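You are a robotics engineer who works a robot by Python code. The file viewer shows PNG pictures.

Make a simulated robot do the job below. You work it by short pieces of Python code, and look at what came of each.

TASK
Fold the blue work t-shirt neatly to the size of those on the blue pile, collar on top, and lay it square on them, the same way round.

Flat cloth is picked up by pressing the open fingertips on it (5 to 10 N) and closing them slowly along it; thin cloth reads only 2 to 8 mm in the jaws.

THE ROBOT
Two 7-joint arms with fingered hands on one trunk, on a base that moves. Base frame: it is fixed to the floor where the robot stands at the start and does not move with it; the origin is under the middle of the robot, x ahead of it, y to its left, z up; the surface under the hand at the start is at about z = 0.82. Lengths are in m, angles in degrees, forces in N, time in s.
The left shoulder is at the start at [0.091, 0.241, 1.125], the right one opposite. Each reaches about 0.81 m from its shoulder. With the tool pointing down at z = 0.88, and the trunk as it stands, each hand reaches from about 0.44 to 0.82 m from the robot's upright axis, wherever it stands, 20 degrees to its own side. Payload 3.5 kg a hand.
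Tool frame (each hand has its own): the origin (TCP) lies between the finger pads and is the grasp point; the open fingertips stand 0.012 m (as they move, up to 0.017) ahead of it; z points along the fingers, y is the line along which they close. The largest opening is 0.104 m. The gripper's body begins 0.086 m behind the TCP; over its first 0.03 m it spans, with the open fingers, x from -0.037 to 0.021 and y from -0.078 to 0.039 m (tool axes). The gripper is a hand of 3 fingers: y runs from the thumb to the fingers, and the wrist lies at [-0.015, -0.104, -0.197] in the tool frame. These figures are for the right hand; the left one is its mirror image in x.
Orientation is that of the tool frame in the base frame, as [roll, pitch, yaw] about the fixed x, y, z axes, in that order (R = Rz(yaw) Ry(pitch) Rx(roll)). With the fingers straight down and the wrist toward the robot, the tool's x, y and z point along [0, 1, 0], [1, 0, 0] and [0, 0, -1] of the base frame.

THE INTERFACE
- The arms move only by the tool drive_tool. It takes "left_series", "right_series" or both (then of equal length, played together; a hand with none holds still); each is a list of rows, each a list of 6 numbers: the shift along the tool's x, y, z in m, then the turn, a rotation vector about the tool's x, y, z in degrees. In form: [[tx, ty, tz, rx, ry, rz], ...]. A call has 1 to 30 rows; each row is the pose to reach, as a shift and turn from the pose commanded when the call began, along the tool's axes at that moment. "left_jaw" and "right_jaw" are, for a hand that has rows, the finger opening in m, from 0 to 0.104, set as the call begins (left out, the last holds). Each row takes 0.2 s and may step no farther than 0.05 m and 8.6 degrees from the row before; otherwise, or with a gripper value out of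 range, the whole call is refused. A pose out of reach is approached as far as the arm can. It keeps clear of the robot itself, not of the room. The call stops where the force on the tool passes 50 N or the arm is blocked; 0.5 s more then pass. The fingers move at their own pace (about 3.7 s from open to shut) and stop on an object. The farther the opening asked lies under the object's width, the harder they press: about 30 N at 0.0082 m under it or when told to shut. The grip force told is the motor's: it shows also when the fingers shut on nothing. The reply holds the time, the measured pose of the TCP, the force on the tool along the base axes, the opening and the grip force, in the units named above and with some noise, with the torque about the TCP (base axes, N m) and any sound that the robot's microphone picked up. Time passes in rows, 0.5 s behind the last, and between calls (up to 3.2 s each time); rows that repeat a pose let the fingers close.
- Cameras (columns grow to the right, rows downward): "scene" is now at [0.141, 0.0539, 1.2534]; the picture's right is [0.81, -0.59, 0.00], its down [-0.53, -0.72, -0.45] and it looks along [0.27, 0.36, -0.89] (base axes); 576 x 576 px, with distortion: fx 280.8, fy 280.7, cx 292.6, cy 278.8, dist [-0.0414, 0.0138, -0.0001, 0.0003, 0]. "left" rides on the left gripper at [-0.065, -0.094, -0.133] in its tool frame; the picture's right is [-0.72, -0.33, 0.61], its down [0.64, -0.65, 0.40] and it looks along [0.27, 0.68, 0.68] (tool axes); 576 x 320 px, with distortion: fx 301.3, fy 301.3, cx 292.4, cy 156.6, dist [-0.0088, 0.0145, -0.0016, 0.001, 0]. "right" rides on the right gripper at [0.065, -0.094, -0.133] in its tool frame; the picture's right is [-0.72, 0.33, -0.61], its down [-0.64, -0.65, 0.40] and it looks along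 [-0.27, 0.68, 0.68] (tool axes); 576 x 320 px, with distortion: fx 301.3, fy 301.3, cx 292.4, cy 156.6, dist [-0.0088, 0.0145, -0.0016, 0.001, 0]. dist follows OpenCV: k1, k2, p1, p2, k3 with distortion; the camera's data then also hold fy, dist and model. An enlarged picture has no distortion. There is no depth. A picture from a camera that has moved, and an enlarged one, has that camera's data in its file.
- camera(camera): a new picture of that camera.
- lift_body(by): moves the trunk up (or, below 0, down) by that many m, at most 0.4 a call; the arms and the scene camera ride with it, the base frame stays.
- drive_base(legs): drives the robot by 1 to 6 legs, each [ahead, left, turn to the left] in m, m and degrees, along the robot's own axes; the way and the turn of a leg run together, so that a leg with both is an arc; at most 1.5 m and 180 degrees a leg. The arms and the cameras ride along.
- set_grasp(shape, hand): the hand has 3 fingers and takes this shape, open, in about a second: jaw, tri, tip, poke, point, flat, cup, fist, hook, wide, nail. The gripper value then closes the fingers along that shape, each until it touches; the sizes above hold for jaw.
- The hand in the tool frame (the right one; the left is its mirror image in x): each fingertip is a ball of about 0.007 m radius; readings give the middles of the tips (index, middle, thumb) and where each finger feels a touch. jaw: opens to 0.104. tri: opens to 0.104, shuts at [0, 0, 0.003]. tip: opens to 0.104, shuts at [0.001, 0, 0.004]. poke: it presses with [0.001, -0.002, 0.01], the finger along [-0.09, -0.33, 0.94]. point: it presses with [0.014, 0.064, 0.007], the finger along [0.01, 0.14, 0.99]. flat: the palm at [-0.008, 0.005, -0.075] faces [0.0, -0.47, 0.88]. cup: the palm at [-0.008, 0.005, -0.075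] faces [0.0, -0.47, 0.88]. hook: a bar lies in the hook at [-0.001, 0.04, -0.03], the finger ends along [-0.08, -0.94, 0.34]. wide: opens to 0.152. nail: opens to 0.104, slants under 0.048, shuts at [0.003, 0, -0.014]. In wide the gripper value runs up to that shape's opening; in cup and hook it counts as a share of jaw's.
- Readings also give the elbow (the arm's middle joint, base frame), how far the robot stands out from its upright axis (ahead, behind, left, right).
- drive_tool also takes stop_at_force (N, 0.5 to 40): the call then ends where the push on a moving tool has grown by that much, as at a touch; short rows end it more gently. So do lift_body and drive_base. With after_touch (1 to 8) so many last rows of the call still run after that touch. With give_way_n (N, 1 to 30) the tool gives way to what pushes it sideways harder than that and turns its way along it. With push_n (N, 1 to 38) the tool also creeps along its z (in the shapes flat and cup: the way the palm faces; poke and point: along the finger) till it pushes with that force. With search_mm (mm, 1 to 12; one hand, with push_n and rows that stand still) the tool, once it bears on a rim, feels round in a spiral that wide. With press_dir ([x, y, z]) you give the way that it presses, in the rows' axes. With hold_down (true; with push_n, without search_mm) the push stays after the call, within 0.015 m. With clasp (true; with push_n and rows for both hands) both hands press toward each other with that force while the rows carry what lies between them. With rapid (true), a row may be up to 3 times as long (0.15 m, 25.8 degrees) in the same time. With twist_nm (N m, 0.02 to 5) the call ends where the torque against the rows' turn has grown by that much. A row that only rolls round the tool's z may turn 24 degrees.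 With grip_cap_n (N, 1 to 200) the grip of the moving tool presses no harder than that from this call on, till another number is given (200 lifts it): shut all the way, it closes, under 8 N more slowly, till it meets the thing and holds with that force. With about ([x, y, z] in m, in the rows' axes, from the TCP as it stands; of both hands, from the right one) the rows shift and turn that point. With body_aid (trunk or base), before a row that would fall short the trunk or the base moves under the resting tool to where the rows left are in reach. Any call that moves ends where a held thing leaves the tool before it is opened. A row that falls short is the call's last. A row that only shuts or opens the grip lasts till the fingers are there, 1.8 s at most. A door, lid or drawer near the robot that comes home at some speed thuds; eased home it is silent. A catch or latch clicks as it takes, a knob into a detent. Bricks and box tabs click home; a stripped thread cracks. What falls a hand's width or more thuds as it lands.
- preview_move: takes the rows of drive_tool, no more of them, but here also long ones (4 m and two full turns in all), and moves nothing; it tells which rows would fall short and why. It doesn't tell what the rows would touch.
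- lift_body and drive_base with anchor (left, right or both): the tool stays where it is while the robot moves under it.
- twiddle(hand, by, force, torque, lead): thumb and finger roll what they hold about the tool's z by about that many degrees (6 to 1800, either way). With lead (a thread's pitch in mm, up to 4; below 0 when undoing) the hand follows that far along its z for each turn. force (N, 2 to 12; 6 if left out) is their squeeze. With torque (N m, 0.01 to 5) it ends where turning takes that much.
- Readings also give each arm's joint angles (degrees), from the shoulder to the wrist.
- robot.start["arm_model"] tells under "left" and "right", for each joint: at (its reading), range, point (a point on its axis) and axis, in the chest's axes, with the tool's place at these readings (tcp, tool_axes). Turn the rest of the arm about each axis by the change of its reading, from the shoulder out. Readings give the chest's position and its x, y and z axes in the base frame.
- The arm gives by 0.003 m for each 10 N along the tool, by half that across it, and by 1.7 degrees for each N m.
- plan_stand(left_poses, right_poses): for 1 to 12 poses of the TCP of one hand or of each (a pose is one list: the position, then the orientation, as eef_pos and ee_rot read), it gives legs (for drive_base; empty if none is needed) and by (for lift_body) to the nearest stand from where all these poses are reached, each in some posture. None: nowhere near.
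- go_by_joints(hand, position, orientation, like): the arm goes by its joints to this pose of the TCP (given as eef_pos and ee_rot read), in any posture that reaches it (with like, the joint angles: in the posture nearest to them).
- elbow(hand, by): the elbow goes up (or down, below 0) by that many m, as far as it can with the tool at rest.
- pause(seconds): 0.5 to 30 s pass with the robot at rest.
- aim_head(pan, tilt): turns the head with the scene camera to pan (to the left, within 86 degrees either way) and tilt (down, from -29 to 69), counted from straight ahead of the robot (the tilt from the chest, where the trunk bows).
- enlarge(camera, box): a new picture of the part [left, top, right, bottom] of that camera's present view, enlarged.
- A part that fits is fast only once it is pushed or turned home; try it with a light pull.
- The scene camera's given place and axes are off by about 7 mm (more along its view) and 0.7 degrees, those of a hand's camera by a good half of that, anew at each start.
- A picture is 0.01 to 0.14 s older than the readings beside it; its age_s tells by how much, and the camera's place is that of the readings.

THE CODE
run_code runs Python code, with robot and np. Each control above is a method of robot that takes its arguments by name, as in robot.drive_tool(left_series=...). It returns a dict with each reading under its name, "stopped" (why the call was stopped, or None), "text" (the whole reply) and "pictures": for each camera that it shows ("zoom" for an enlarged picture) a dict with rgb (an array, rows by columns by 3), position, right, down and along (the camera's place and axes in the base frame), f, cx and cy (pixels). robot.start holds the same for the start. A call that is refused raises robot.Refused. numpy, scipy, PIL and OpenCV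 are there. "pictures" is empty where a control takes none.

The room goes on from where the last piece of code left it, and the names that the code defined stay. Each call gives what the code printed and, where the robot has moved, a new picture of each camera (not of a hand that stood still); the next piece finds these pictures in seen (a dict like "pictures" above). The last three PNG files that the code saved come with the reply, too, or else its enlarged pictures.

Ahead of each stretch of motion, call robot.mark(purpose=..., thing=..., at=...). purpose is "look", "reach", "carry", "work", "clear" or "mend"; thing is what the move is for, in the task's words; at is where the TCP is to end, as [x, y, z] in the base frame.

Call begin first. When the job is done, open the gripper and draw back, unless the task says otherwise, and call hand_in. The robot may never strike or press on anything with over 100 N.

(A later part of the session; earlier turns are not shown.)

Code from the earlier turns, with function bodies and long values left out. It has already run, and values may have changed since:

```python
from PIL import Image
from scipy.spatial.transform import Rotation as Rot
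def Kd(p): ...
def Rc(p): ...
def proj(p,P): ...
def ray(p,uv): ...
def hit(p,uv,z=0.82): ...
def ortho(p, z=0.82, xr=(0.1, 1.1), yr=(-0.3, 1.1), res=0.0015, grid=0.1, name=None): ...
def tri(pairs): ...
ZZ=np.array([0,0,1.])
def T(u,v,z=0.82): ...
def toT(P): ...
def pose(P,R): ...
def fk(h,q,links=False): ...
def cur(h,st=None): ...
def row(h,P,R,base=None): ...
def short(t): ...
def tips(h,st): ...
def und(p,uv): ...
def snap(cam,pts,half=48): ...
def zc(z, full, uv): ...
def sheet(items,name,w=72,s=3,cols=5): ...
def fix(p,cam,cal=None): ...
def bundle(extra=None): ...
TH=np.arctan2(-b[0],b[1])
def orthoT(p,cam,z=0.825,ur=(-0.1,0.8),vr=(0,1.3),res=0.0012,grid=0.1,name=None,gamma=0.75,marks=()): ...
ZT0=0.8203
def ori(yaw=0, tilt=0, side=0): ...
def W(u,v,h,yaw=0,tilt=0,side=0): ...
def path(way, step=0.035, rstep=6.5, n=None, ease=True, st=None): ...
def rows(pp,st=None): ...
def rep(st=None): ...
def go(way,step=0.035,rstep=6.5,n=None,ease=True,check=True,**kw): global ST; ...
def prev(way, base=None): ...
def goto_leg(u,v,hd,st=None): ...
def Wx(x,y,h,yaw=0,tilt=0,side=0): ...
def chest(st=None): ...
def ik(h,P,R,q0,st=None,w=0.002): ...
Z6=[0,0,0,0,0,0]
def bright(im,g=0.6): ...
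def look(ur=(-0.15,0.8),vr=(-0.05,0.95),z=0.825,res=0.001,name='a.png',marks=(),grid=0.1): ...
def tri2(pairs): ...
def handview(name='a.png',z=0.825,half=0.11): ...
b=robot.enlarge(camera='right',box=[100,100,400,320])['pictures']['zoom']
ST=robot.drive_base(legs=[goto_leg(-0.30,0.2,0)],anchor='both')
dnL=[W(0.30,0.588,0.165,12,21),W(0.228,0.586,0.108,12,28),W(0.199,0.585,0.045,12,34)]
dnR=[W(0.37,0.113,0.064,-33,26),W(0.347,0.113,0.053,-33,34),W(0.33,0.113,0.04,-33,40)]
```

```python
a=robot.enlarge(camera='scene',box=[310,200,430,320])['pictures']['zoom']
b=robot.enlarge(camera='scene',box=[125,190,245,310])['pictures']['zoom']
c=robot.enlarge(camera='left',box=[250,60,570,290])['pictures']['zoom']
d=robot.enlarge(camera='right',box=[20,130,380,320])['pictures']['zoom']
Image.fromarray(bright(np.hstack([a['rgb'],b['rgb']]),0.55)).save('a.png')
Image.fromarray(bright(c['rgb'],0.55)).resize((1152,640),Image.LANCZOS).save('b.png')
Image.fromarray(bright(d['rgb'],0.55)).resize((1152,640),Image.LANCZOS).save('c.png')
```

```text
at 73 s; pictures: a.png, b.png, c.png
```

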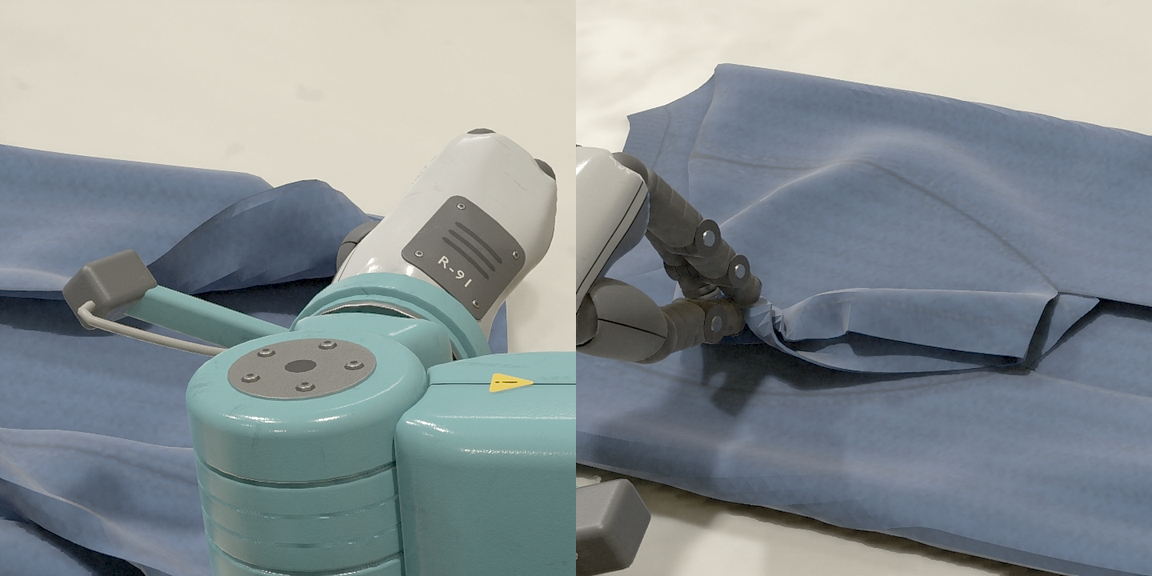

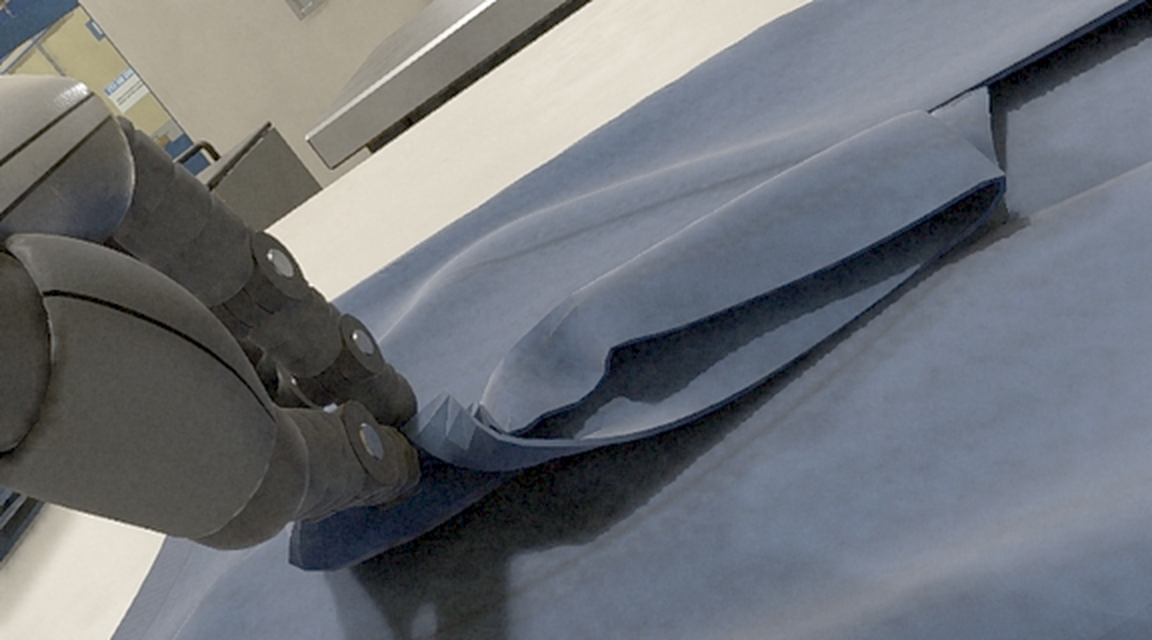

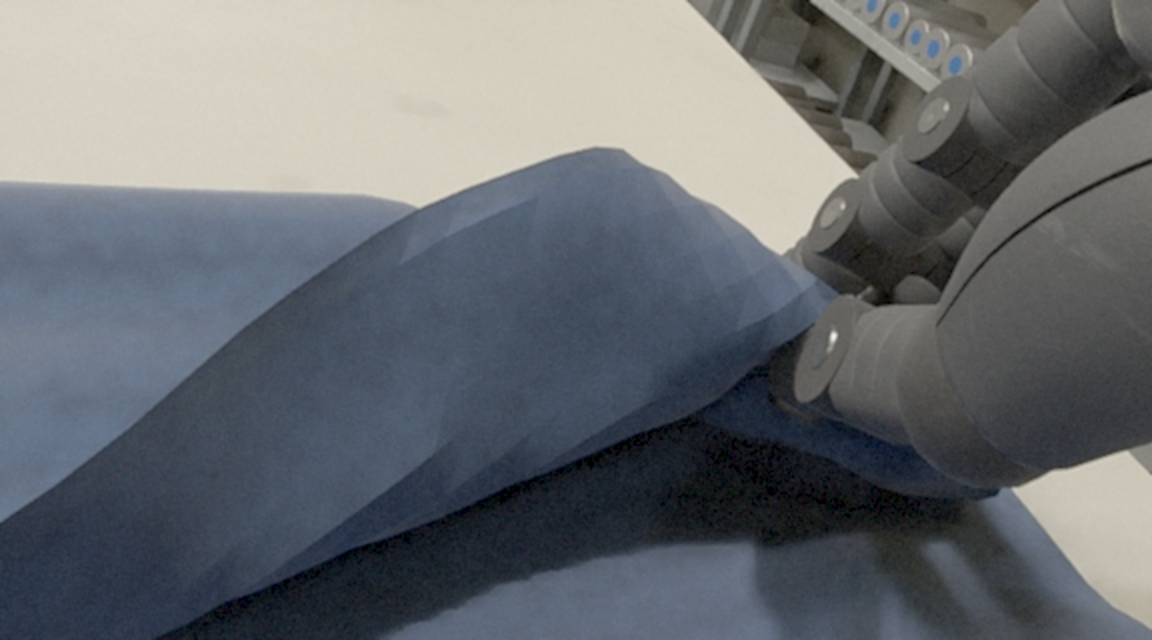

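```python
robot.mark(purpose='clear',thing='blue work t-shirt (far side)',at=list(map(float,T(0.17,0.57,0.95))))
pp=path({'left':[W(0.18,0.585,0.048,12,27),W(0.165,0.583,0.07,10,17),W(0.165,0.55,0.14,0,0)],'right':[W(0.30,0.122,0.038,-33,32),W(0.265,0.128,0.045,-30,22),W(0.26,0.10,0.14,-10,5)]},step=0.022)
for h in pp:
    p0,r0=cur(h); pp[h]=[(p0+ZZ*0.0005*i,r0) for i in range(1,5)]+pp[h]
r=rows(pp); t=robot.preview_move(**r)['text']; print(t[:300])
if 'fall short' not in t:
    ST=robot.drive_tool(**r,left_jaw=0.03,right_jaw=0.03); rep()
    zz=look(ur=(-0.05,0.6),vr=(-0.05,0.9))
```

```text
every row is in reach
left fingertips at the last pose, as now bent (base frame): [[0.351, 0.393, 0.957], [0.345, 0.411, 0.957], [0.34, 0.398, 0.957]]
right fingertips at the last pose, as now bent (base frame): [[0.507, -0.027, 0.956], [0.508, -0.043, 0.956], [0.495, -0.034, 0.956]]
t 76.9 stopped None base [-0.301  0.197] -0.2 chest z 1.1292
  left [0.1652 0.5498 0.1409] F [0.2, 0.3, 0.1] w 0.0313 g 0.0 q [-31.9, 95.7, 48.2, 129.3, 68.9, -64.6, 49.5] elbow [-0.16  0.74  0.33]
  right [0.2602 0.1001 0.1402] F [0.1, 0.2, -1.0] w 0.031 g 0.0 q [108.7, 29.5, -94.4, 110.2, 53.7, -87.2, 92.8] elbow [ 0.06 -0.17  0.34]
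   ["left joints allow a turn about the tool's z of: [210.0, -130.0]", "right joints allow a turn about the tool's z of: [120.0, -180.0]"]
at 77 s; pictures: scene, right, left, a.png
```

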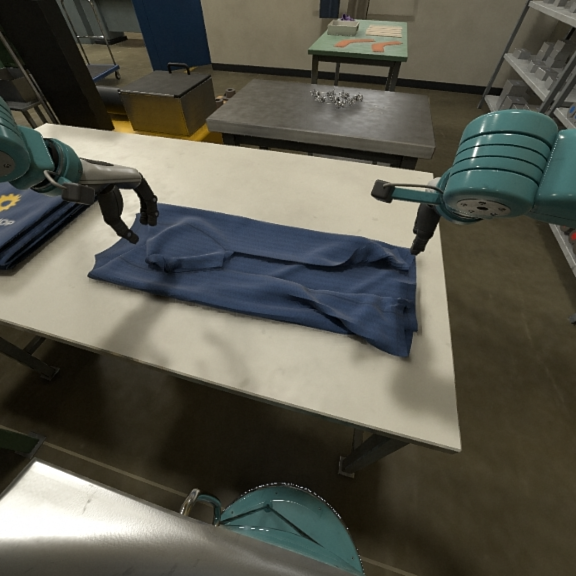

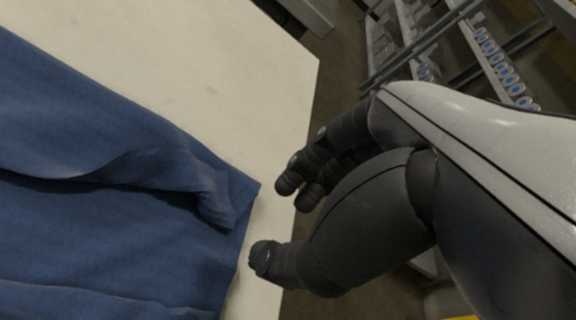

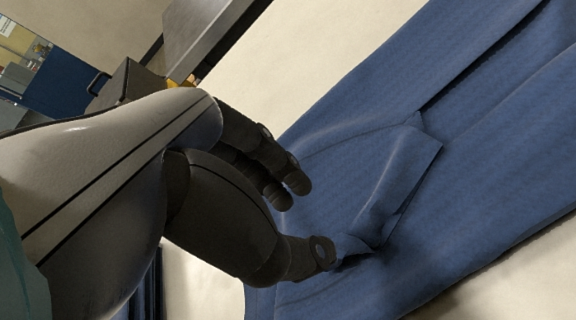

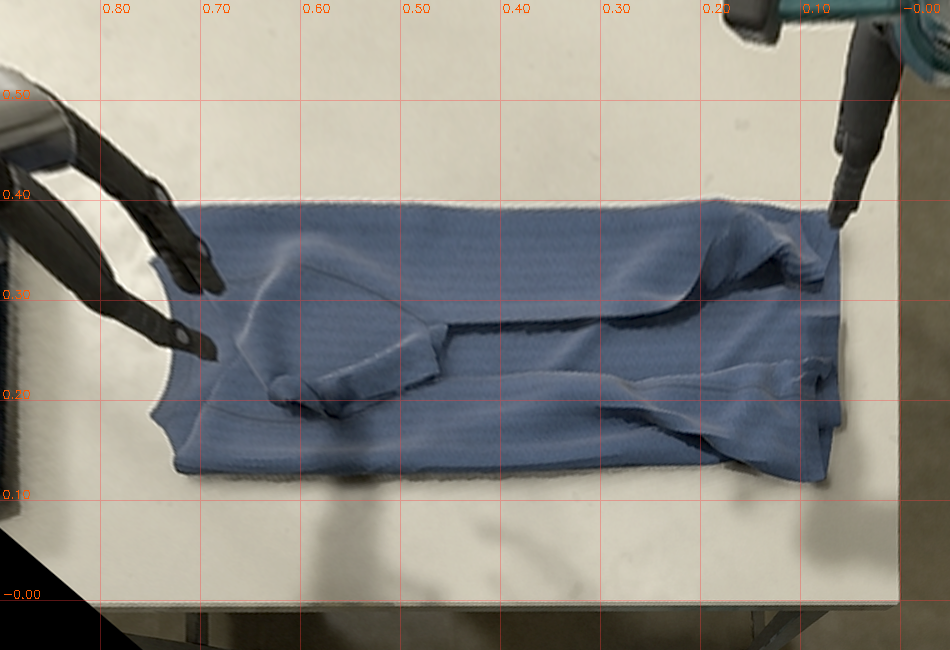

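```python
A1=robot.enlarge(camera='scene',box=[325,215,435,325])['pictures']['zoom']
B1=robot.enlarge(camera='scene',box=[135,195,245,305])['pictures']['zoom']
C1=robot.enlarge(camera='left',box=[260,90,520,290])['pictures']['zoom']
D1=robot.enlarge(camera='right',box=[0,100,300,267])['pictures']['zoom']
Image.fromarray(bright(np.hstack([A1['rgb'],B1['rgb']]),0.55)).save('a.png')
Image.fromarray(bright(C1['rgb'],0.55)).resize((1152,640),Image.LANCZOS).save('b.png')
Image.fromarray(bright(D1['rgb'],0.55)).resize((1152,640),Image.LANCZOS).save('c.png')
```

```text
at 77 s; pictures: a.png, b.png, c.png
```

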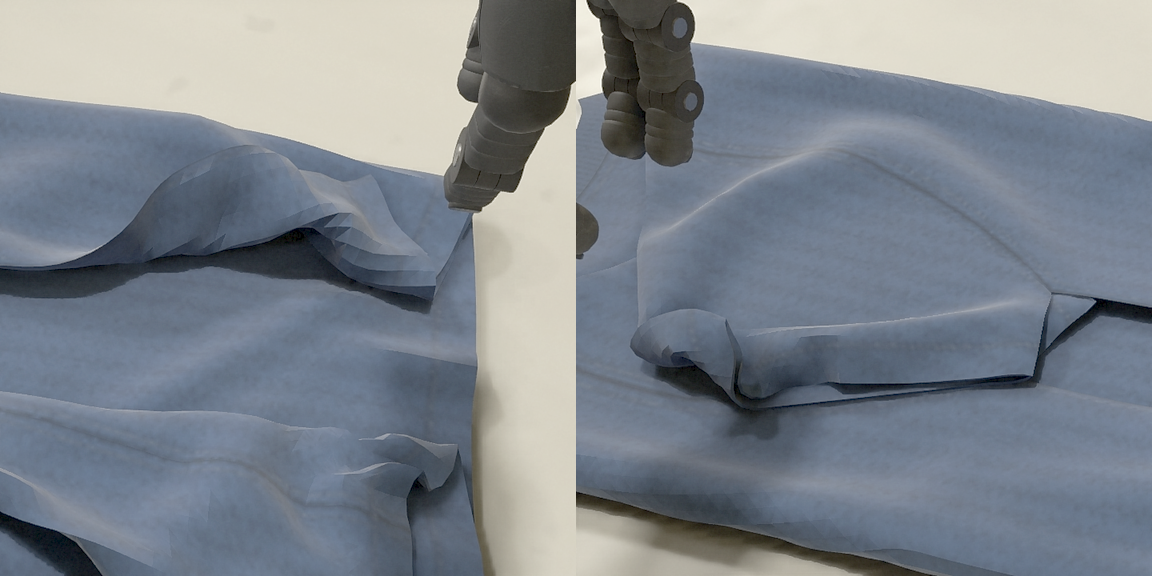

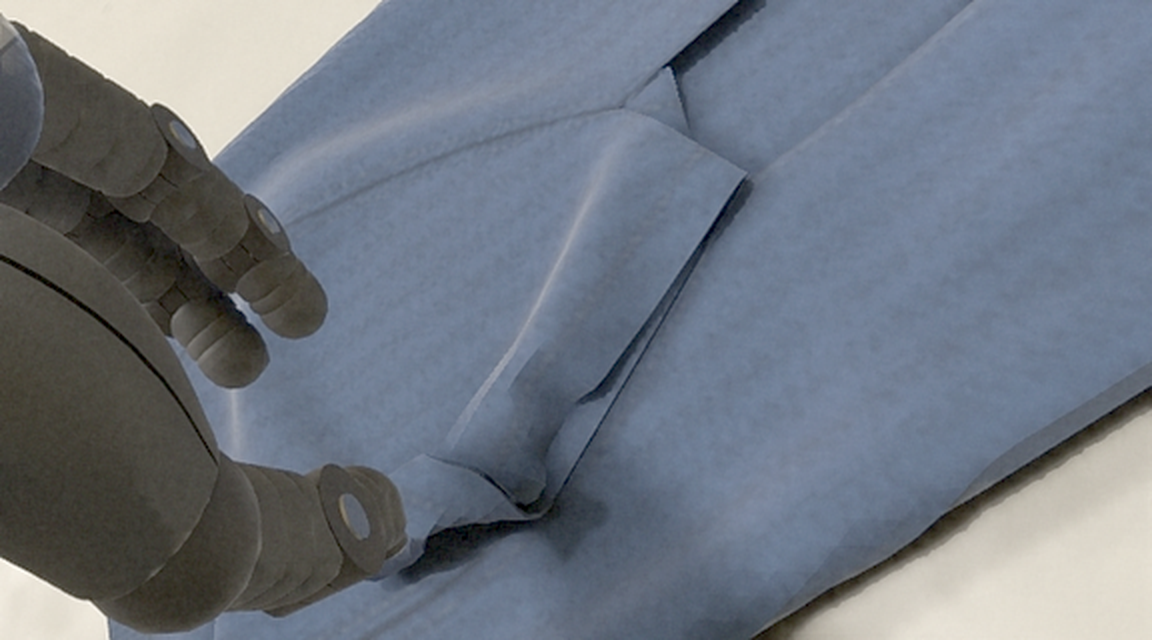

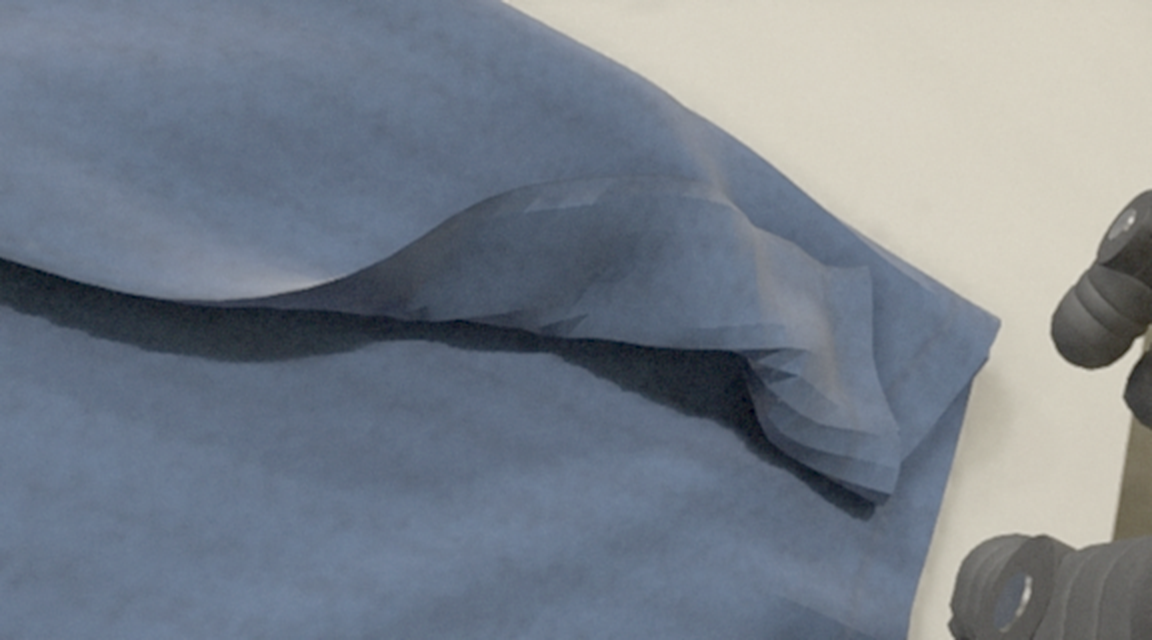

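```python
for nm,a,b in [('tip',(372,177),(868,267)),('peak',(255,146),(665,178)),('rollend',(435,292),(893,492)),('notch',(305,228),(745,352)),('kink',(300,168),(755,228))]:
    print(nm,tri2([('scene',A1,a),('right',D1,np.array(b)/2)]))
print('foldcorner',toT(hit(fix(D1,'right'),[(500,160.5)],0.828)))
for nm,a,b in [('bunch',(151,320),(425,455)),('cuffend',(172,407),(540,515)),('lowc',(457,378),(746,177)),('armpit',(474,292),(625,108)),('pleat',(520,299),(671,67))]:
    print(nm,tri2([('scene',B1,a),('left',C1,np.array(b)/2)]))
orthoT(seen['right'],'right',0.832,(0.15,0.45),(0.0,0.4),0.0005,0.02,'a.png',gamma=0.6);
```

```text
tip (array([0.367, 0.106, 0.017]), [0.0004, 0.0004])
peak (array([0.326, 0.163, 0.059]), [0.0031, 0.0031])
rollend (array([0.311, 0.078, 0.013]), [0.0002, 0.0002])
notch (array([0.317, 0.132, 0.03 ]), [0.0017, 0.0017])
kink (array([0.348, 0.139, 0.031]), [0.0014, 0.0014])
foldcorner [[0.38205754 0.05857744 0.828     ]]
bunch (array([0.198, 0.571, 0.035]), [0.0001, 0.0001])
cuffend (array([0.175, 0.557, 0.012]), [0.0003, 0.0003])
lowc (array([0.219, 0.454, 0.013]), [0.0001, 0.0001])
armpit (array([0.261, 0.464, 0.019]), [0.0002, 0.0002])
pleat (array([0.265, 0.445, 0.015]), [0.0005, 0.0005])
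at 77 s; pictures: a.png
```

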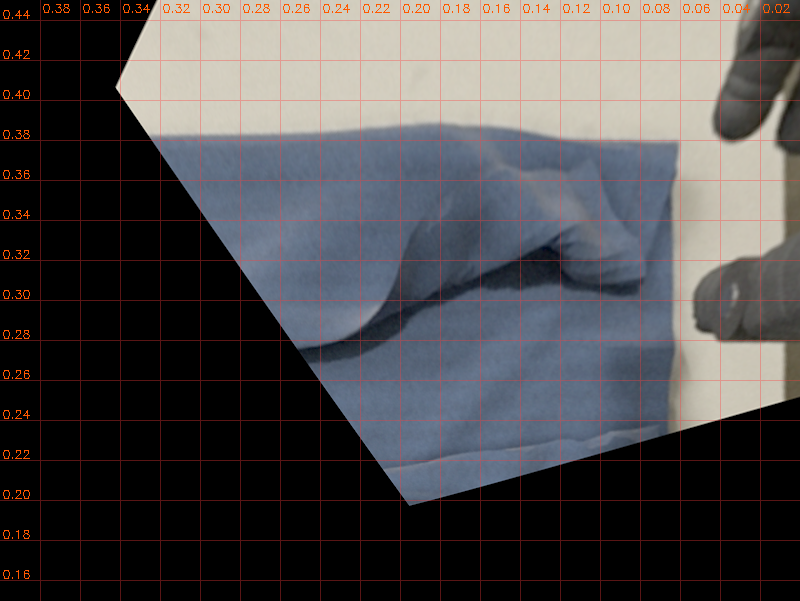

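```python
robot.mark(purpose='mend',thing='blue work t-shirt (brush the sleeve tip flat)',at=list(map(float,T(0.14,0.586,0.853))))
ok=go({'left':[W(0.222,0.58,0.085,-50),W(0.236,0.586,0.048,-72),W(0.22,0.586,0.033,-76),W(0.15,0.586,0.031,-76),W(0.128,0.58,0.06,-76),W(0.15,0.53,0.13,-76)]},step=0.022,rstep=8,left_jaw=0.016)
B2=robot.enlarge(camera='scene',box=[135,195,245,305])['pictures']['zoom']; Image.fromarray(bright(B2['rgb'],0.55)).save('b.png')
for b in ((-0.25,0.26,-25),(-0.25,0.2,-25),(-0.22,0.22,-20)):
    print(b); prev({'left':[W(0.36,0.2,0.12,-80),W(0.39,0.135,0.026,-85),W(0.255,0.118,0.024,-85),W(0.3,0.1,0.06,-80),W(0.362,0.094,0.014,-80),W(0.362,0.24,0.22,-80)],
      'right':[W(0.12,0.08,0.12,60),W(0.12,0.08,0.1,70),W(0.12,0.08,0.1,70),W(0.14,0.105,0.06,80),W(0.14,0.11,0.014,80),W(0.14,0.24,0.22,80)]},base=b)
```

```text
t 82.0 stopped None base [-0.301  0.197] -0.2 chest z 1.1294
  left [0.1498 0.5296 0.1293] F [0.2, 0.3, 0.1] w 0.0139 g 0.1 q [-37.2, 105.2, 44.9, 104.0, 130.9, -62.2, -61.3] elbow [-0.12  0.72  0.36]
  right [0.2601 0.1002 0.1403] F [0.5, 0.5, -0.7] w 0.031 g 0.1 q [108.7, 29.5, -94.4, 110.3, 53.6, -87.3, 92.9] elbow [ 0.06 -0.17  0.34]
   ["left joints allow a turn about the tool's z of: [140.0, -200.0]"]
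(-0.25, 0.26, -25)
['left hand would fall short: row 2, 3, 5, 6 (row 2: joint 1, 2 at its end (1 is at the shoulder); short by 0.024 m and 1.0 degrees; another posture of the arm reaches the last pose; with body_aid the robot looks for a place from which the rows are in reach)']
(-0.25, 0.2, -25)
['every row is in reach']
(-0.22, 0.22, -20)
['left hand would fall short: row 2, 5, 6 (row 2: joint 1, 2 at its end (1 is at the shoulder); short by 0.019 m and 1.0 degrees; another posture of the arm reaches the last pose; with body_aid the robot looks for a place from which the rows are in reach)']
at 82 s; pictures: scene, left, b.png
```

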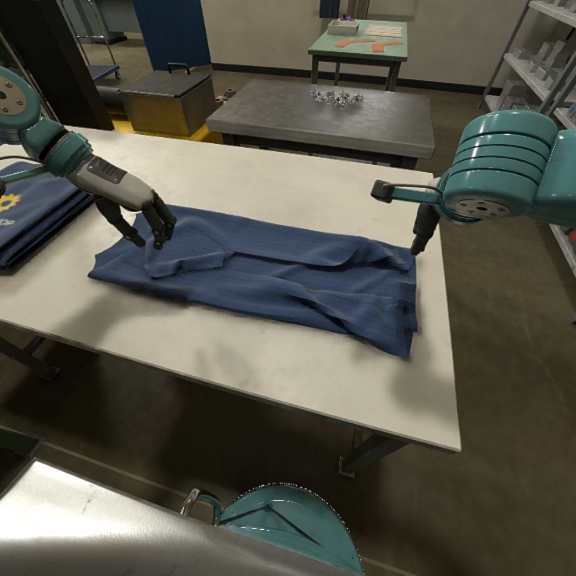

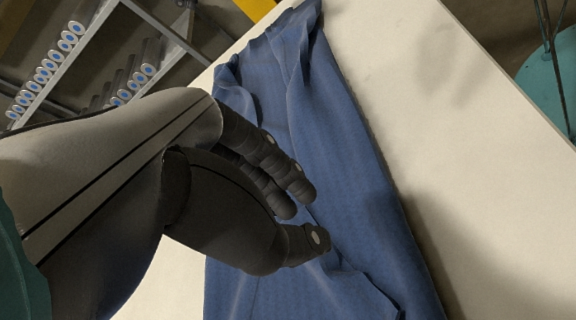

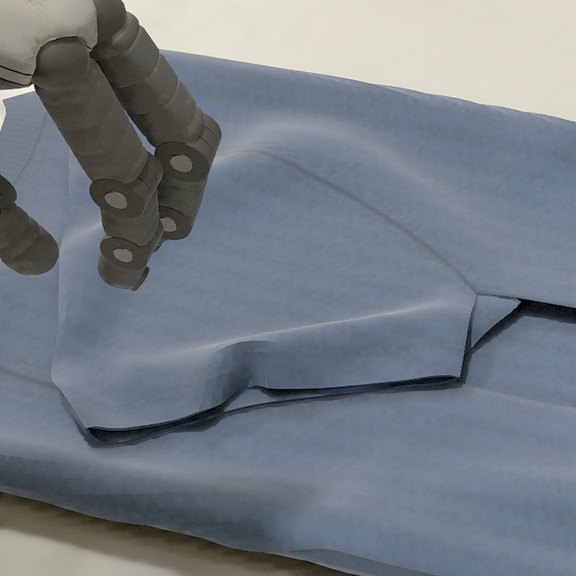

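```python
def fake(b):
    P=T(b[0],b[1],0); Rz=Rot.from_euler('z',np.degrees(TH)+b[2],degrees=True)
    A=Rz.as_matrix()@np.array(robot.start['chest axes']).T
    return {'chest position':P+Rz.apply([0.0712,0,1.129]),'chest axes':A.T}
def chain(h,ws,q,b,show=True):
    q=np.array(q,float); f=fake(b)
    for w_ in ws:
        q,e,el=ik(h,*w_,q,st=f)
        if show: print('  ',h,q,e,el)
    return q
b=(-0.25,0.24,-25); qn=np.array(ST['left_joint angles'])
for q0 in ([60,25,-40,80,40,-70,-30],[85,25,-70,80,70,-60,-20]):
    q=chain('left',[W(0.385,0.15,0.12,-85)],q0,b)
    c,A=chest(fake(b)); print(np.round([toT(c+A@fk('left',qn+(q-qn)*s)[0])[0]-[0,0,ZT0] for s in np.linspace(0,1,9)],2).tolist())
print('grasp at the fold')
for b in ((-0.25,0.56,-25),(-0.22,0.62,-45),(-0.22,0.7,-45),(-0.2,0.75,-60)):
  for lean in (0,40):
    print(b,lean)
    chain('left',[W(0.365,0.41,0.02,-90,0,lean)],[85,25,-70,80,70,-60,-20],b)
    chain('right',[W(0.145,0.41,0.02,-90,0,lean)],[95,15,-95,80,50,-80,110],b)
```

```text
left [ 70.2  26.  -28.   78.5  67.1 -91.7 -30.5] 0.0 [0.21 0.42 0.18]
[[0.3, 0.35, 0.13], [0.33, 0.42, 0.13], [0.34, 0.46, 0.11], [0.35, 0.47, 0.08], [0.36, 0.45, 0.05], [0.37, 0.39, 0.04], [0.38, 0.31, 0.04], [0.39, 0.23, 0.07], [0.39, 0.15, 0.12]]
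   left [ 85.4  39.3 -60.7  78.5  89.8 -72.3 -26.5] 0.0 [0.23 0.47 0.25]
[[0.3, 0.35, 0.13], [0.33, 0.41, 0.13], [0.34, 0.44, 0.11], [0.35, 0.44, 0.09], [0.36, 0.41, 0.06], [0.37, 0.35, 0.05], [0.38, 0.28, 0.06], [0.38, 0.21, 0.08], [0.38, 0.15, 0.12]]
grasp at the fold
(-0.25, 0.56, -25) 0
   left [ 77.6  29.2 -64.4  70.4  85.5 -63.1 -33.5] 0.0 [0.22 0.74 0.2 ]
   right [  95.8  -11.1 -101.5   87.2   74.6 -115.   162.9] 0.0 [0.03 0.26 0.27]
(-0.25, 0.56, -25) 40
   left [ 93.1  -9.6 -74.2  11.7  69.4 -86.9 -43.9] 2.1 [0.16 0.55 0.27]
   right [ 86.2  15.5 -85.5 102.3  77.2 -90.8 150.8] 0.0 [-0.03  0.13  0.23]
(-0.22, 0.62, -45) 0
   left [ 72.   58.5 -66.3  95.9  83.  -53.4 -13.3] 0.0 [0.3  0.78 0.23]
   right [  90.8  -21.6  -98.4   79.9   60.2 -115.   144.2] 0.0 [-0.04  0.3   0.25]
(-0.22, 0.62, -45) 40
   left [ 87.7  31.  -77.7  65.4  76.6 -92.6 -11.8] 0.0 [0.3  0.63 0.25]
   right [ 86.   -0.4 -85.2  86.8  76.6 -91.9 131.1] 0.0 [-0.1   0.2   0.23]
(-0.22, 0.7, -45) 0
   left [ 75.5  43.1 -65.5  81.9  78.4 -56.9 -12.8] 0.0 [0.3  0.78 0.21]
   right [  91.9   -9.7  -97.3   85.    56.9 -112.   137.4] 0.0 [-0.07  0.32  0.25]
(-0.22, 0.7, -45) 40
   left [ 91.5   6.7 -74.9  26.1  71.9 -89.9 -26.5] 0.0 [0.23 0.6  0.26]
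   right [ 87.4   7.6 -84.1  83.3  78.3 -90.8 119.8] 0.0 [-0.13  0.25  0.23]
(-0.2, 0.75, -60) 0
   left [ 71.8  62.5 -66.6  94.3  77.2 -50.8  -1. ] 0.0 [0.35 0.79 0.23]
   right [  92.5  -20.4  -98.8   72.5   52.9 -103.   122.6] 0.0 [-0.11  0.38  0.26]
(-0.2, 0.75, -60) 40
   left [ 87.8  32.5 -75.2  54.2  75.9 -92.2  -9.7] 0.0 [0.31 0.63 0.25]
   right [ 87.5 -10.4 -82.3  59.8  76.  -91.3  99.1] 0.0 [-0.15  0.35  0.24]
at 82 s; pictures: none, as the robot has not moved
```

```python
b=(-0.22,0.28,-40)
prev({'left':[W(0.36,0.2,0.12,-90),W(0.39,0.135,0.026,-90),W(0.255,0.118,0.024,-90),W(0.3,0.1,0.06,-85),W(0.362,0.094,0.014,-80),W(0.362,0.24,0.22,-80),W(0.362,0.34,0.04,-80,0,-15)],
      'right':[W(0.10,0.0,0.12,10),W(0.12,0.04,0.1,40),W(0.12,0.06,0.1,60),W(0.14,0.105,0.06,70),W(0.14,0.11,0.014,70),W(0.14,0.24,0.22,70),W(0.14,0.34,0.04,70,0,-15)]},base=b)
chain('right',[W(0.14,0.11,0.014,70),W(0.14,0.24,0.22,70),W(0.14,0.34,0.04,70,0,-15)],[95,45,-85,100,90,-55,-30],b)
chain('left',[W(0.362,0.094,0.014,-80),W(0.362,0.24,0.22,-80),W(0.362,0.34,0.04,-80,0,-15)],qn,b)
pl=robot.camera(camera='left')['pictures']['left']
a=orthoT(robot.camera(camera='right')['pictures']['right'],'right',0.83,(0.05,0.45),(0.0,0.4),0.0007,0.02,gamma=0.6)
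z=robot.enlarge(camera='scene',box=[290,220,440,370])['pictures']['zoom']
b_=orthoT(z,'scene',0.83,(0.05,0.45),(0.0,0.4),0.0007,0.02,gamma=0.6)
Image.fromarray(np.hstack([a,b_])).save('a.png')
```

```text
['right hand would fall short: row 7 (row 7: joint 2 at its end (1 is at the shoulder); short by 0.073 m and 7.0 degrees; no clear posture reaches the last pose from here; it does with the base -0.071 m ahead and 0.071 to the left; it does with the tool turned by [13.0, 7.0, 1.0] degrees about the base axes; with body_aid the robo']
   right [ 86.4  10.3 -90.2  94.9  93.1 -55.5 -31. ] 0.0 [-0.1  -0.17  0.23]
   right [109.6  -9.5 -76.   90.5 103.7 -65.8  -8.6] 0.0 [-0.03 -0.09  0.35]
   right [ 82.8 -23.  -90.   89.5  66.5 -66.2   1. ] 26.4 [-0.02 -0.01  0.22]
   left [-47.9 145.4  21.4  99.  148.2  -5.  -33.7] 0.0 [0.29 0.38 0.41]
   left [  6.1 131.1  -2.6 110.9 151.9 -37.8 -40.5] 0.0 [0.19 0.55 0.5 ]
   left [ 42.2 105.3 -63.6 110.3 164.  -28.  -89.1] 0.0 [0.18 0.64 0.36]
at 82 s; pictures: scene, a.png
```

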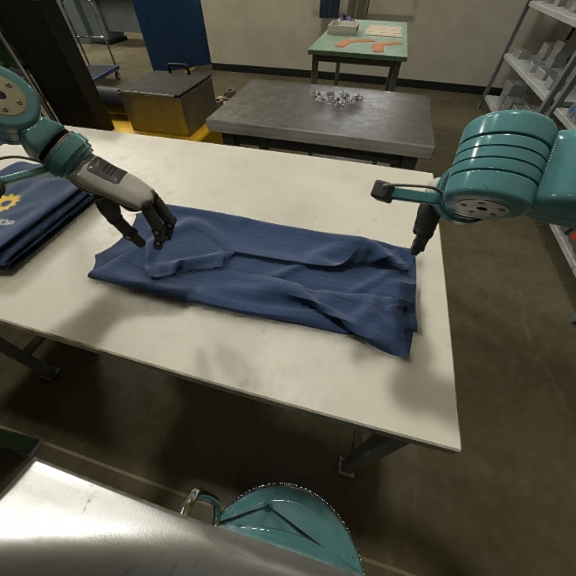

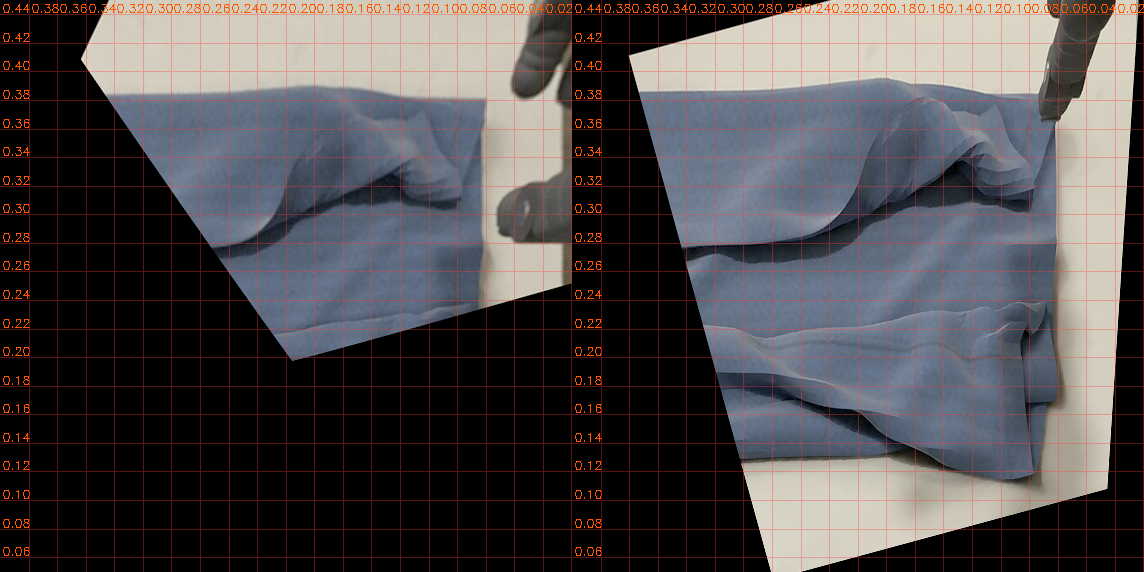

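```python
robot.mark(purpose='reach',thing='blue work t-shirt (hem corners)',at=list(map(float,T(0.35,0.09,0.86))))
ST=robot.drive_base(legs=[goto_leg(-0.215,0.27,-37)]); rep()
robot.mark(purpose='mend',thing='blue work t-shirt (brush the rolled hem corner flat)',at=list(map(float,T(0.255,0.118,0.845))))
wl=[W(0.385,0.165,0.085,-90,0,-4),W(0.393,0.137,0.042,-90,0,-8),W(0.378,0.134,0.0275,-90,0,-8),W(0.315,0.128,0.025,-90,0,-6),W(0.25,0.12,0.024,-90,0,-4),W(0.245,0.112,0.05,-90,0,0),W(0.30,0.10,0.075,-86,0,2)]
p0=toT(cur('right')[0])[0]; y0=-10-37
wr=[W(p0[0]+(0.10-p0[0])*s,p0[1]+(-0.02-p0[1])*s,0.14-0.03*s,y0+(50-y0)*s,5*(1-s)) for s in (0.3,0.45,0.52,0.68,0.84,0.91,1.0)]
ok=go({'left':wl,'right':wr},step=0.021,rstep=7.5,left_jaw=0.04,right_jaw=0.06)
zz=look(ur=(0.0,0.5),vr=(-0.05,0.5),z=0.83,res=0.0007)
```

```text
t 84.2 stopped None base [-0.216  0.27 ] -36.7 chest z 1.1295
  left [0.3441 0.2663 0.1296] F [0.6, -0.2, 0.3] w 0.0139 g 0.1 q [-37.2, 105.1, 44.9, 103.9, 130.8, -62.3, -61.4] elbow [0.24 0.59 0.35]
  right [ 0.1756 -0.1449  0.1405] F [-0.2, 0.6, -0.3] w 0.031 g 0.0 q [108.7, 29.6, -94.4, 110.3, 53.6, -87.2, 92.9] elbow [-0.14 -0.24  0.34]
NOT MOVED left hand would fall short: row 19, 20, 21, 22, 23, 24 (row 19: joint 2, 5 at its end (1 is at the shoulder); short by 0.005 m and 1.0 degrees; another posture of the arm reaches the last pose; with body_aid the robot looks for a place from which the rows are in reach)
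left fingertips at the last pose, as now bent (base frame): [[0.542, -0.043, 0.89], [0.559, -0.039, 0.89], [0.541, -0.011, 0.893]]
right fingertips at the last pose, as now bent (base frame): [[0.371, -0.152, 0.926], [0.385, -0.161, 0.926], [0.352, -0.194, 0.927]]
at 84 s; pictures: scene, right, left, a.png
```

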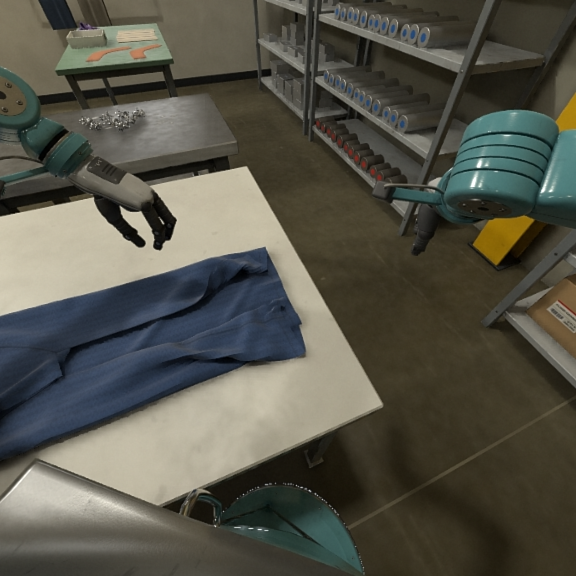

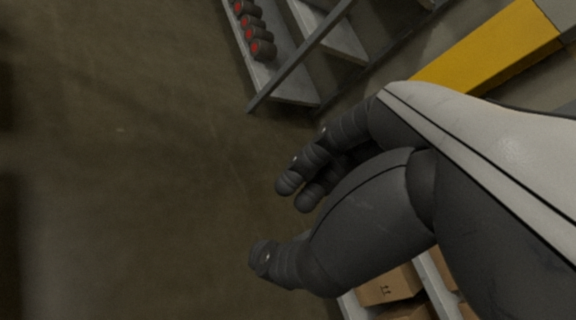

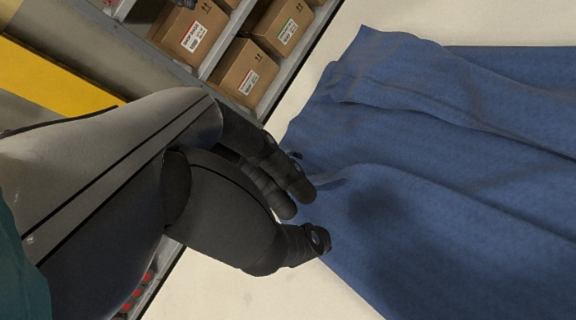

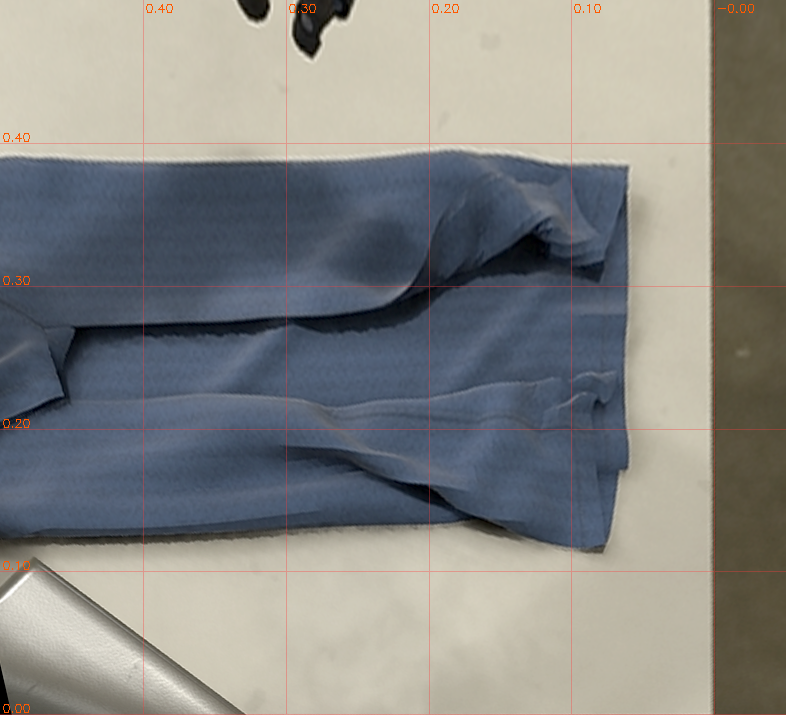

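```python
qn=np.array(ST['left_joint angles']); c,A=chest()
for q0 in ([70,40,-50,95,70,-70,-10],[85,45,-70,95,80,-55,-10],[100,50,-85,95,85,-50,-10]):
  for hh in (0.12,0.15):
    q,e,el=ik('left',*W(0.39,0.15,hh,-90,0,-4),np.array(q0,float)); print(q,e,el)
    print(np.round([toT(c+A@fk('left',qn+(q-qn)*s)[0])[0]-[0,0,ZT0] for s in np.linspace(0,1,9)],3).tolist())
```

```text
[ 66.6  54.9 -40.   96.6  87.8 -73.5 -22.8] 0.0 [0.28 0.5  0.22]
[[0.344, 0.267, 0.129], [0.371, 0.306, 0.131], [0.387, 0.333, 0.125], [0.395, 0.341, 0.112], [0.399, 0.33, 0.098], [0.4, 0.299, 0.088], [0.399, 0.255, 0.088], [0.396, 0.204, 0.098], [0.39, 0.15, 0.12]]
[ 70.4  54.3 -39.2  96.2  88.8 -77.3 -21.1] 0.0 [0.28 0.49 0.23]
[[0.344, 0.267, 0.129], [0.371, 0.307, 0.134], [0.386, 0.333, 0.131], [0.394, 0.341, 0.121], [0.398, 0.328, 0.11], [0.4, 0.297, 0.104], [0.399, 0.253, 0.108], [0.396, 0.202, 0.123], [0.39, 0.15, 0.15]]
[ 82.8  61.6 -64.4  96.6  97.6 -61.9 -23.4] 0.0 [0.28 0.51 0.26]
[[0.344, 0.267, 0.129], [0.371, 0.304, 0.13], [0.386, 0.327, 0.123], [0.394, 0.331, 0.111], [0.397, 0.315, 0.098], [0.397, 0.282, 0.09], [0.395, 0.239, 0.09], [0.392, 0.193, 0.101], [0.39, 0.151, 0.119]]
[ 86.1  61.1 -63.   96.2  98.7 -65.8 -21.9] 0.0 [0.28 0.51 0.27]
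[[0.344, 0.267, 0.129], [0.371, 0.304, 0.133], [0.386, 0.326, 0.13], [0.393, 0.33, 0.12], [0.397, 0.313, 0.111], [0.397, 0.28, 0.107], [0.395, 0.237, 0.112], [0.392, 0.191, 0.126], [0.39, 0.15, 0.15]]
[ 95.4  63.4 -81.4  96.6 103.7 -55.5 -24.8] 0.0 [0.28 0.52 0.29]
[[0.344, 0.267, 0.129], [0.371, 0.303, 0.13], [0.386, 0.324, 0.122], [0.392, 0.325, 0.109], [0.394, 0.305, 0.096], [0.393, 0.269, 0.089], [0.39, 0.225, 0.091], [0.387, 0.183, 0.101], [0.39, 0.151, 0.12]]
[ 98.6  63.  -80.   96.2 104.8 -59.3 -23.4] 0.0 [0.28 0.52 0.3 ]
[[0.344, 0.267, 0.129], [0.371, 0.303, 0.133], [0.385, 0.324, 0.128], [0.392, 0.324, 0.118], [0.394, 0.303, 0.109], [0.393, 0.267, 0.106], [0.39, 0.223, 0.112], [0.388, 0.182, 0.127], [0.39, 0.15, 0.15]]
at 84 s; pictures: none, as the robot has not moved
```

```python
P,R=W(0.39,0.15,0.115,-90,0,-4)
q,e,el=ik('left',P,R,np.array([85,45,-70,95,80,-55,-10.]))
robot.mark(purpose='mend',thing='blue work t-shirt (brush the rolled hem corner flat)',at=list(map(float,T(0.255,0.118,0.845))))
ST=robot.go_by_joints(hand='left',position=list(map(float,P)),orientation=list(map(float,R.as_euler('xyz',degrees=True))),like=list(map(float,q))); rep()
wl=[W(0.394,0.142,0.07,-90,0,-6),W(0.393,0.137,0.042,-90,0,-8),W(0.378,0.134,0.0275,-90,0,-8),W(0.315,0.128,0.025,-90,0,-6),W(0.25,0.12,0.024,-90,0,-4),W(0.245,0.112,0.05,-90,0,0),W(0.30,0.10,0.075,-86,0,2)]
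wr=[W(p0[0]+(0.12-p0[0])*s,p0[1]+(0.0-p0[1])*s,0.14-0.04*s,y0+(60-y0)*s,5*(1-s)) for s in (0.15,0.26,0.34,0.55,0.76,0.85,1.0)]
ok=go({'left':wl,'right':wr},step=0.021,rstep=7.5,left_jaw=0.04,right_jaw=0.06)
zz=look(ur=(0.0,0.5),vr=(-0.05,0.5),z=0.83,res=0.0007)
```

```text
t 88.2 stopped None base [-0.216  0.27 ] -36.8 chest z 1.1291
  left [0.3902 0.1498 0.1146] F [0.5, -0.2, 0.2] w 0.0139 g 0.2 q [81.3, 61.4, -63.1, 96.7, 97.1, -61.9, -23.7] elbow [0.28 0.51 0.26]
  right [ 0.1761 -0.1451  0.1399] F [0.3, 0.3, 0.2] w 0.031 g 0.1 q [109.1, 29.5, -94.8, 110.3, 53.8, -87.1, 93.1] elbow [-0.14 -0.24  0.34]
t 92.4 stopped None base [-0.216  0.27 ] -36.8 chest z 1.1295
  left [0.2999 0.0999 0.0755] F [-0.1, -0.4, -0.4] w 0.0384 g 0.1 q [78.8, 53.1, -67.2, 111.8, 75.1, -64.2, 6.8] elbow [0.29 0.47 0.24]
  right [0.1203 0.0006 0.1002] F [0.3, 0.1, -0.2] w 0.058 g 0.1 q [100.1, 32.8, -90.0, 108.2, 104.0, -55.3, -26.0] elbow [-0.16 -0.25  0.3 ]
   ["left joints allow a turn about the tool's z of: [170.0, -160.0]", "right joints allow a turn about the tool's z of: [210.0, -160.0]"]
at 92 s; pictures: scene, right, left, a.png
```

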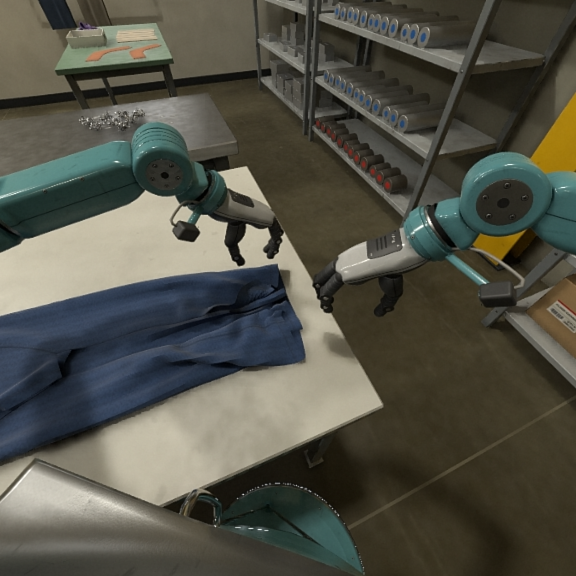

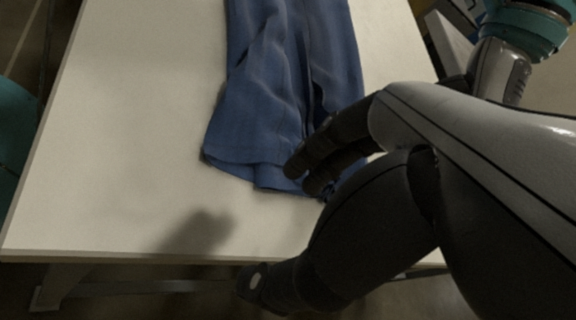

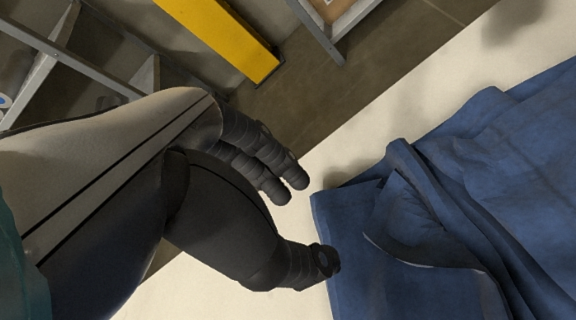

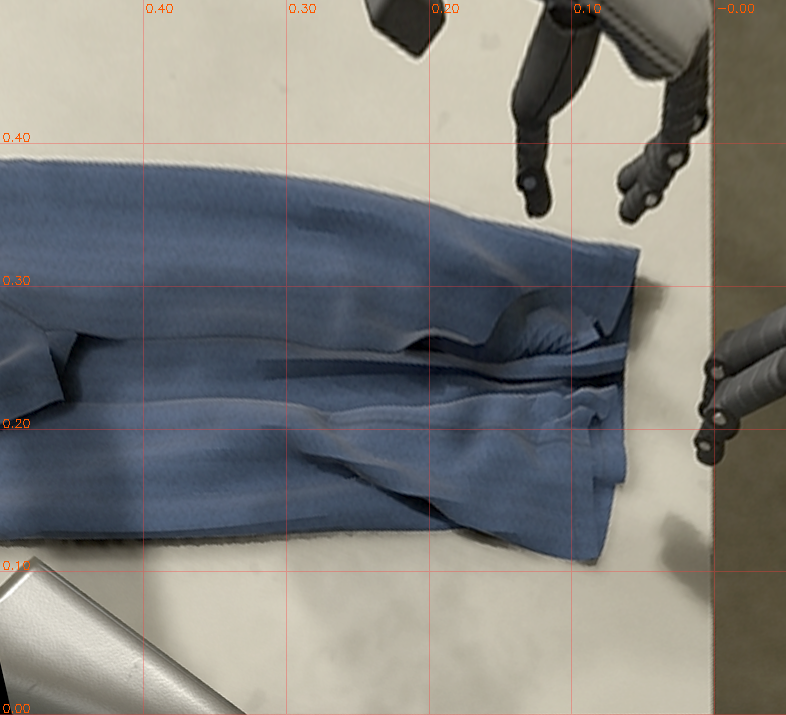

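```python
A1=robot.enlarge(camera='scene',box=[205,255,320,370])['pictures']['zoom']
C1=robot.enlarge(camera='left',box=[290,60,576,320])['pictures']['zoom']
D1=robot.enlarge(camera='right',box=[180,60,400,210])['pictures']['zoom']
Image.fromarray(bright(A1['rgb'],0.55)).resize((1152,1152),Image.LANCZOS).save('a.png')
Image.fromarray(bright(C1['rgb'],0.55)).resize((1152,640),Image.LANCZOS).save('b.png')
Image.fromarray(bright(D1['rgb'],0.55)).resize((1152,640),Image.LANCZOS).save('c.png')
```

```text
at 92 s; pictures: a.png, b.png, c.png
```

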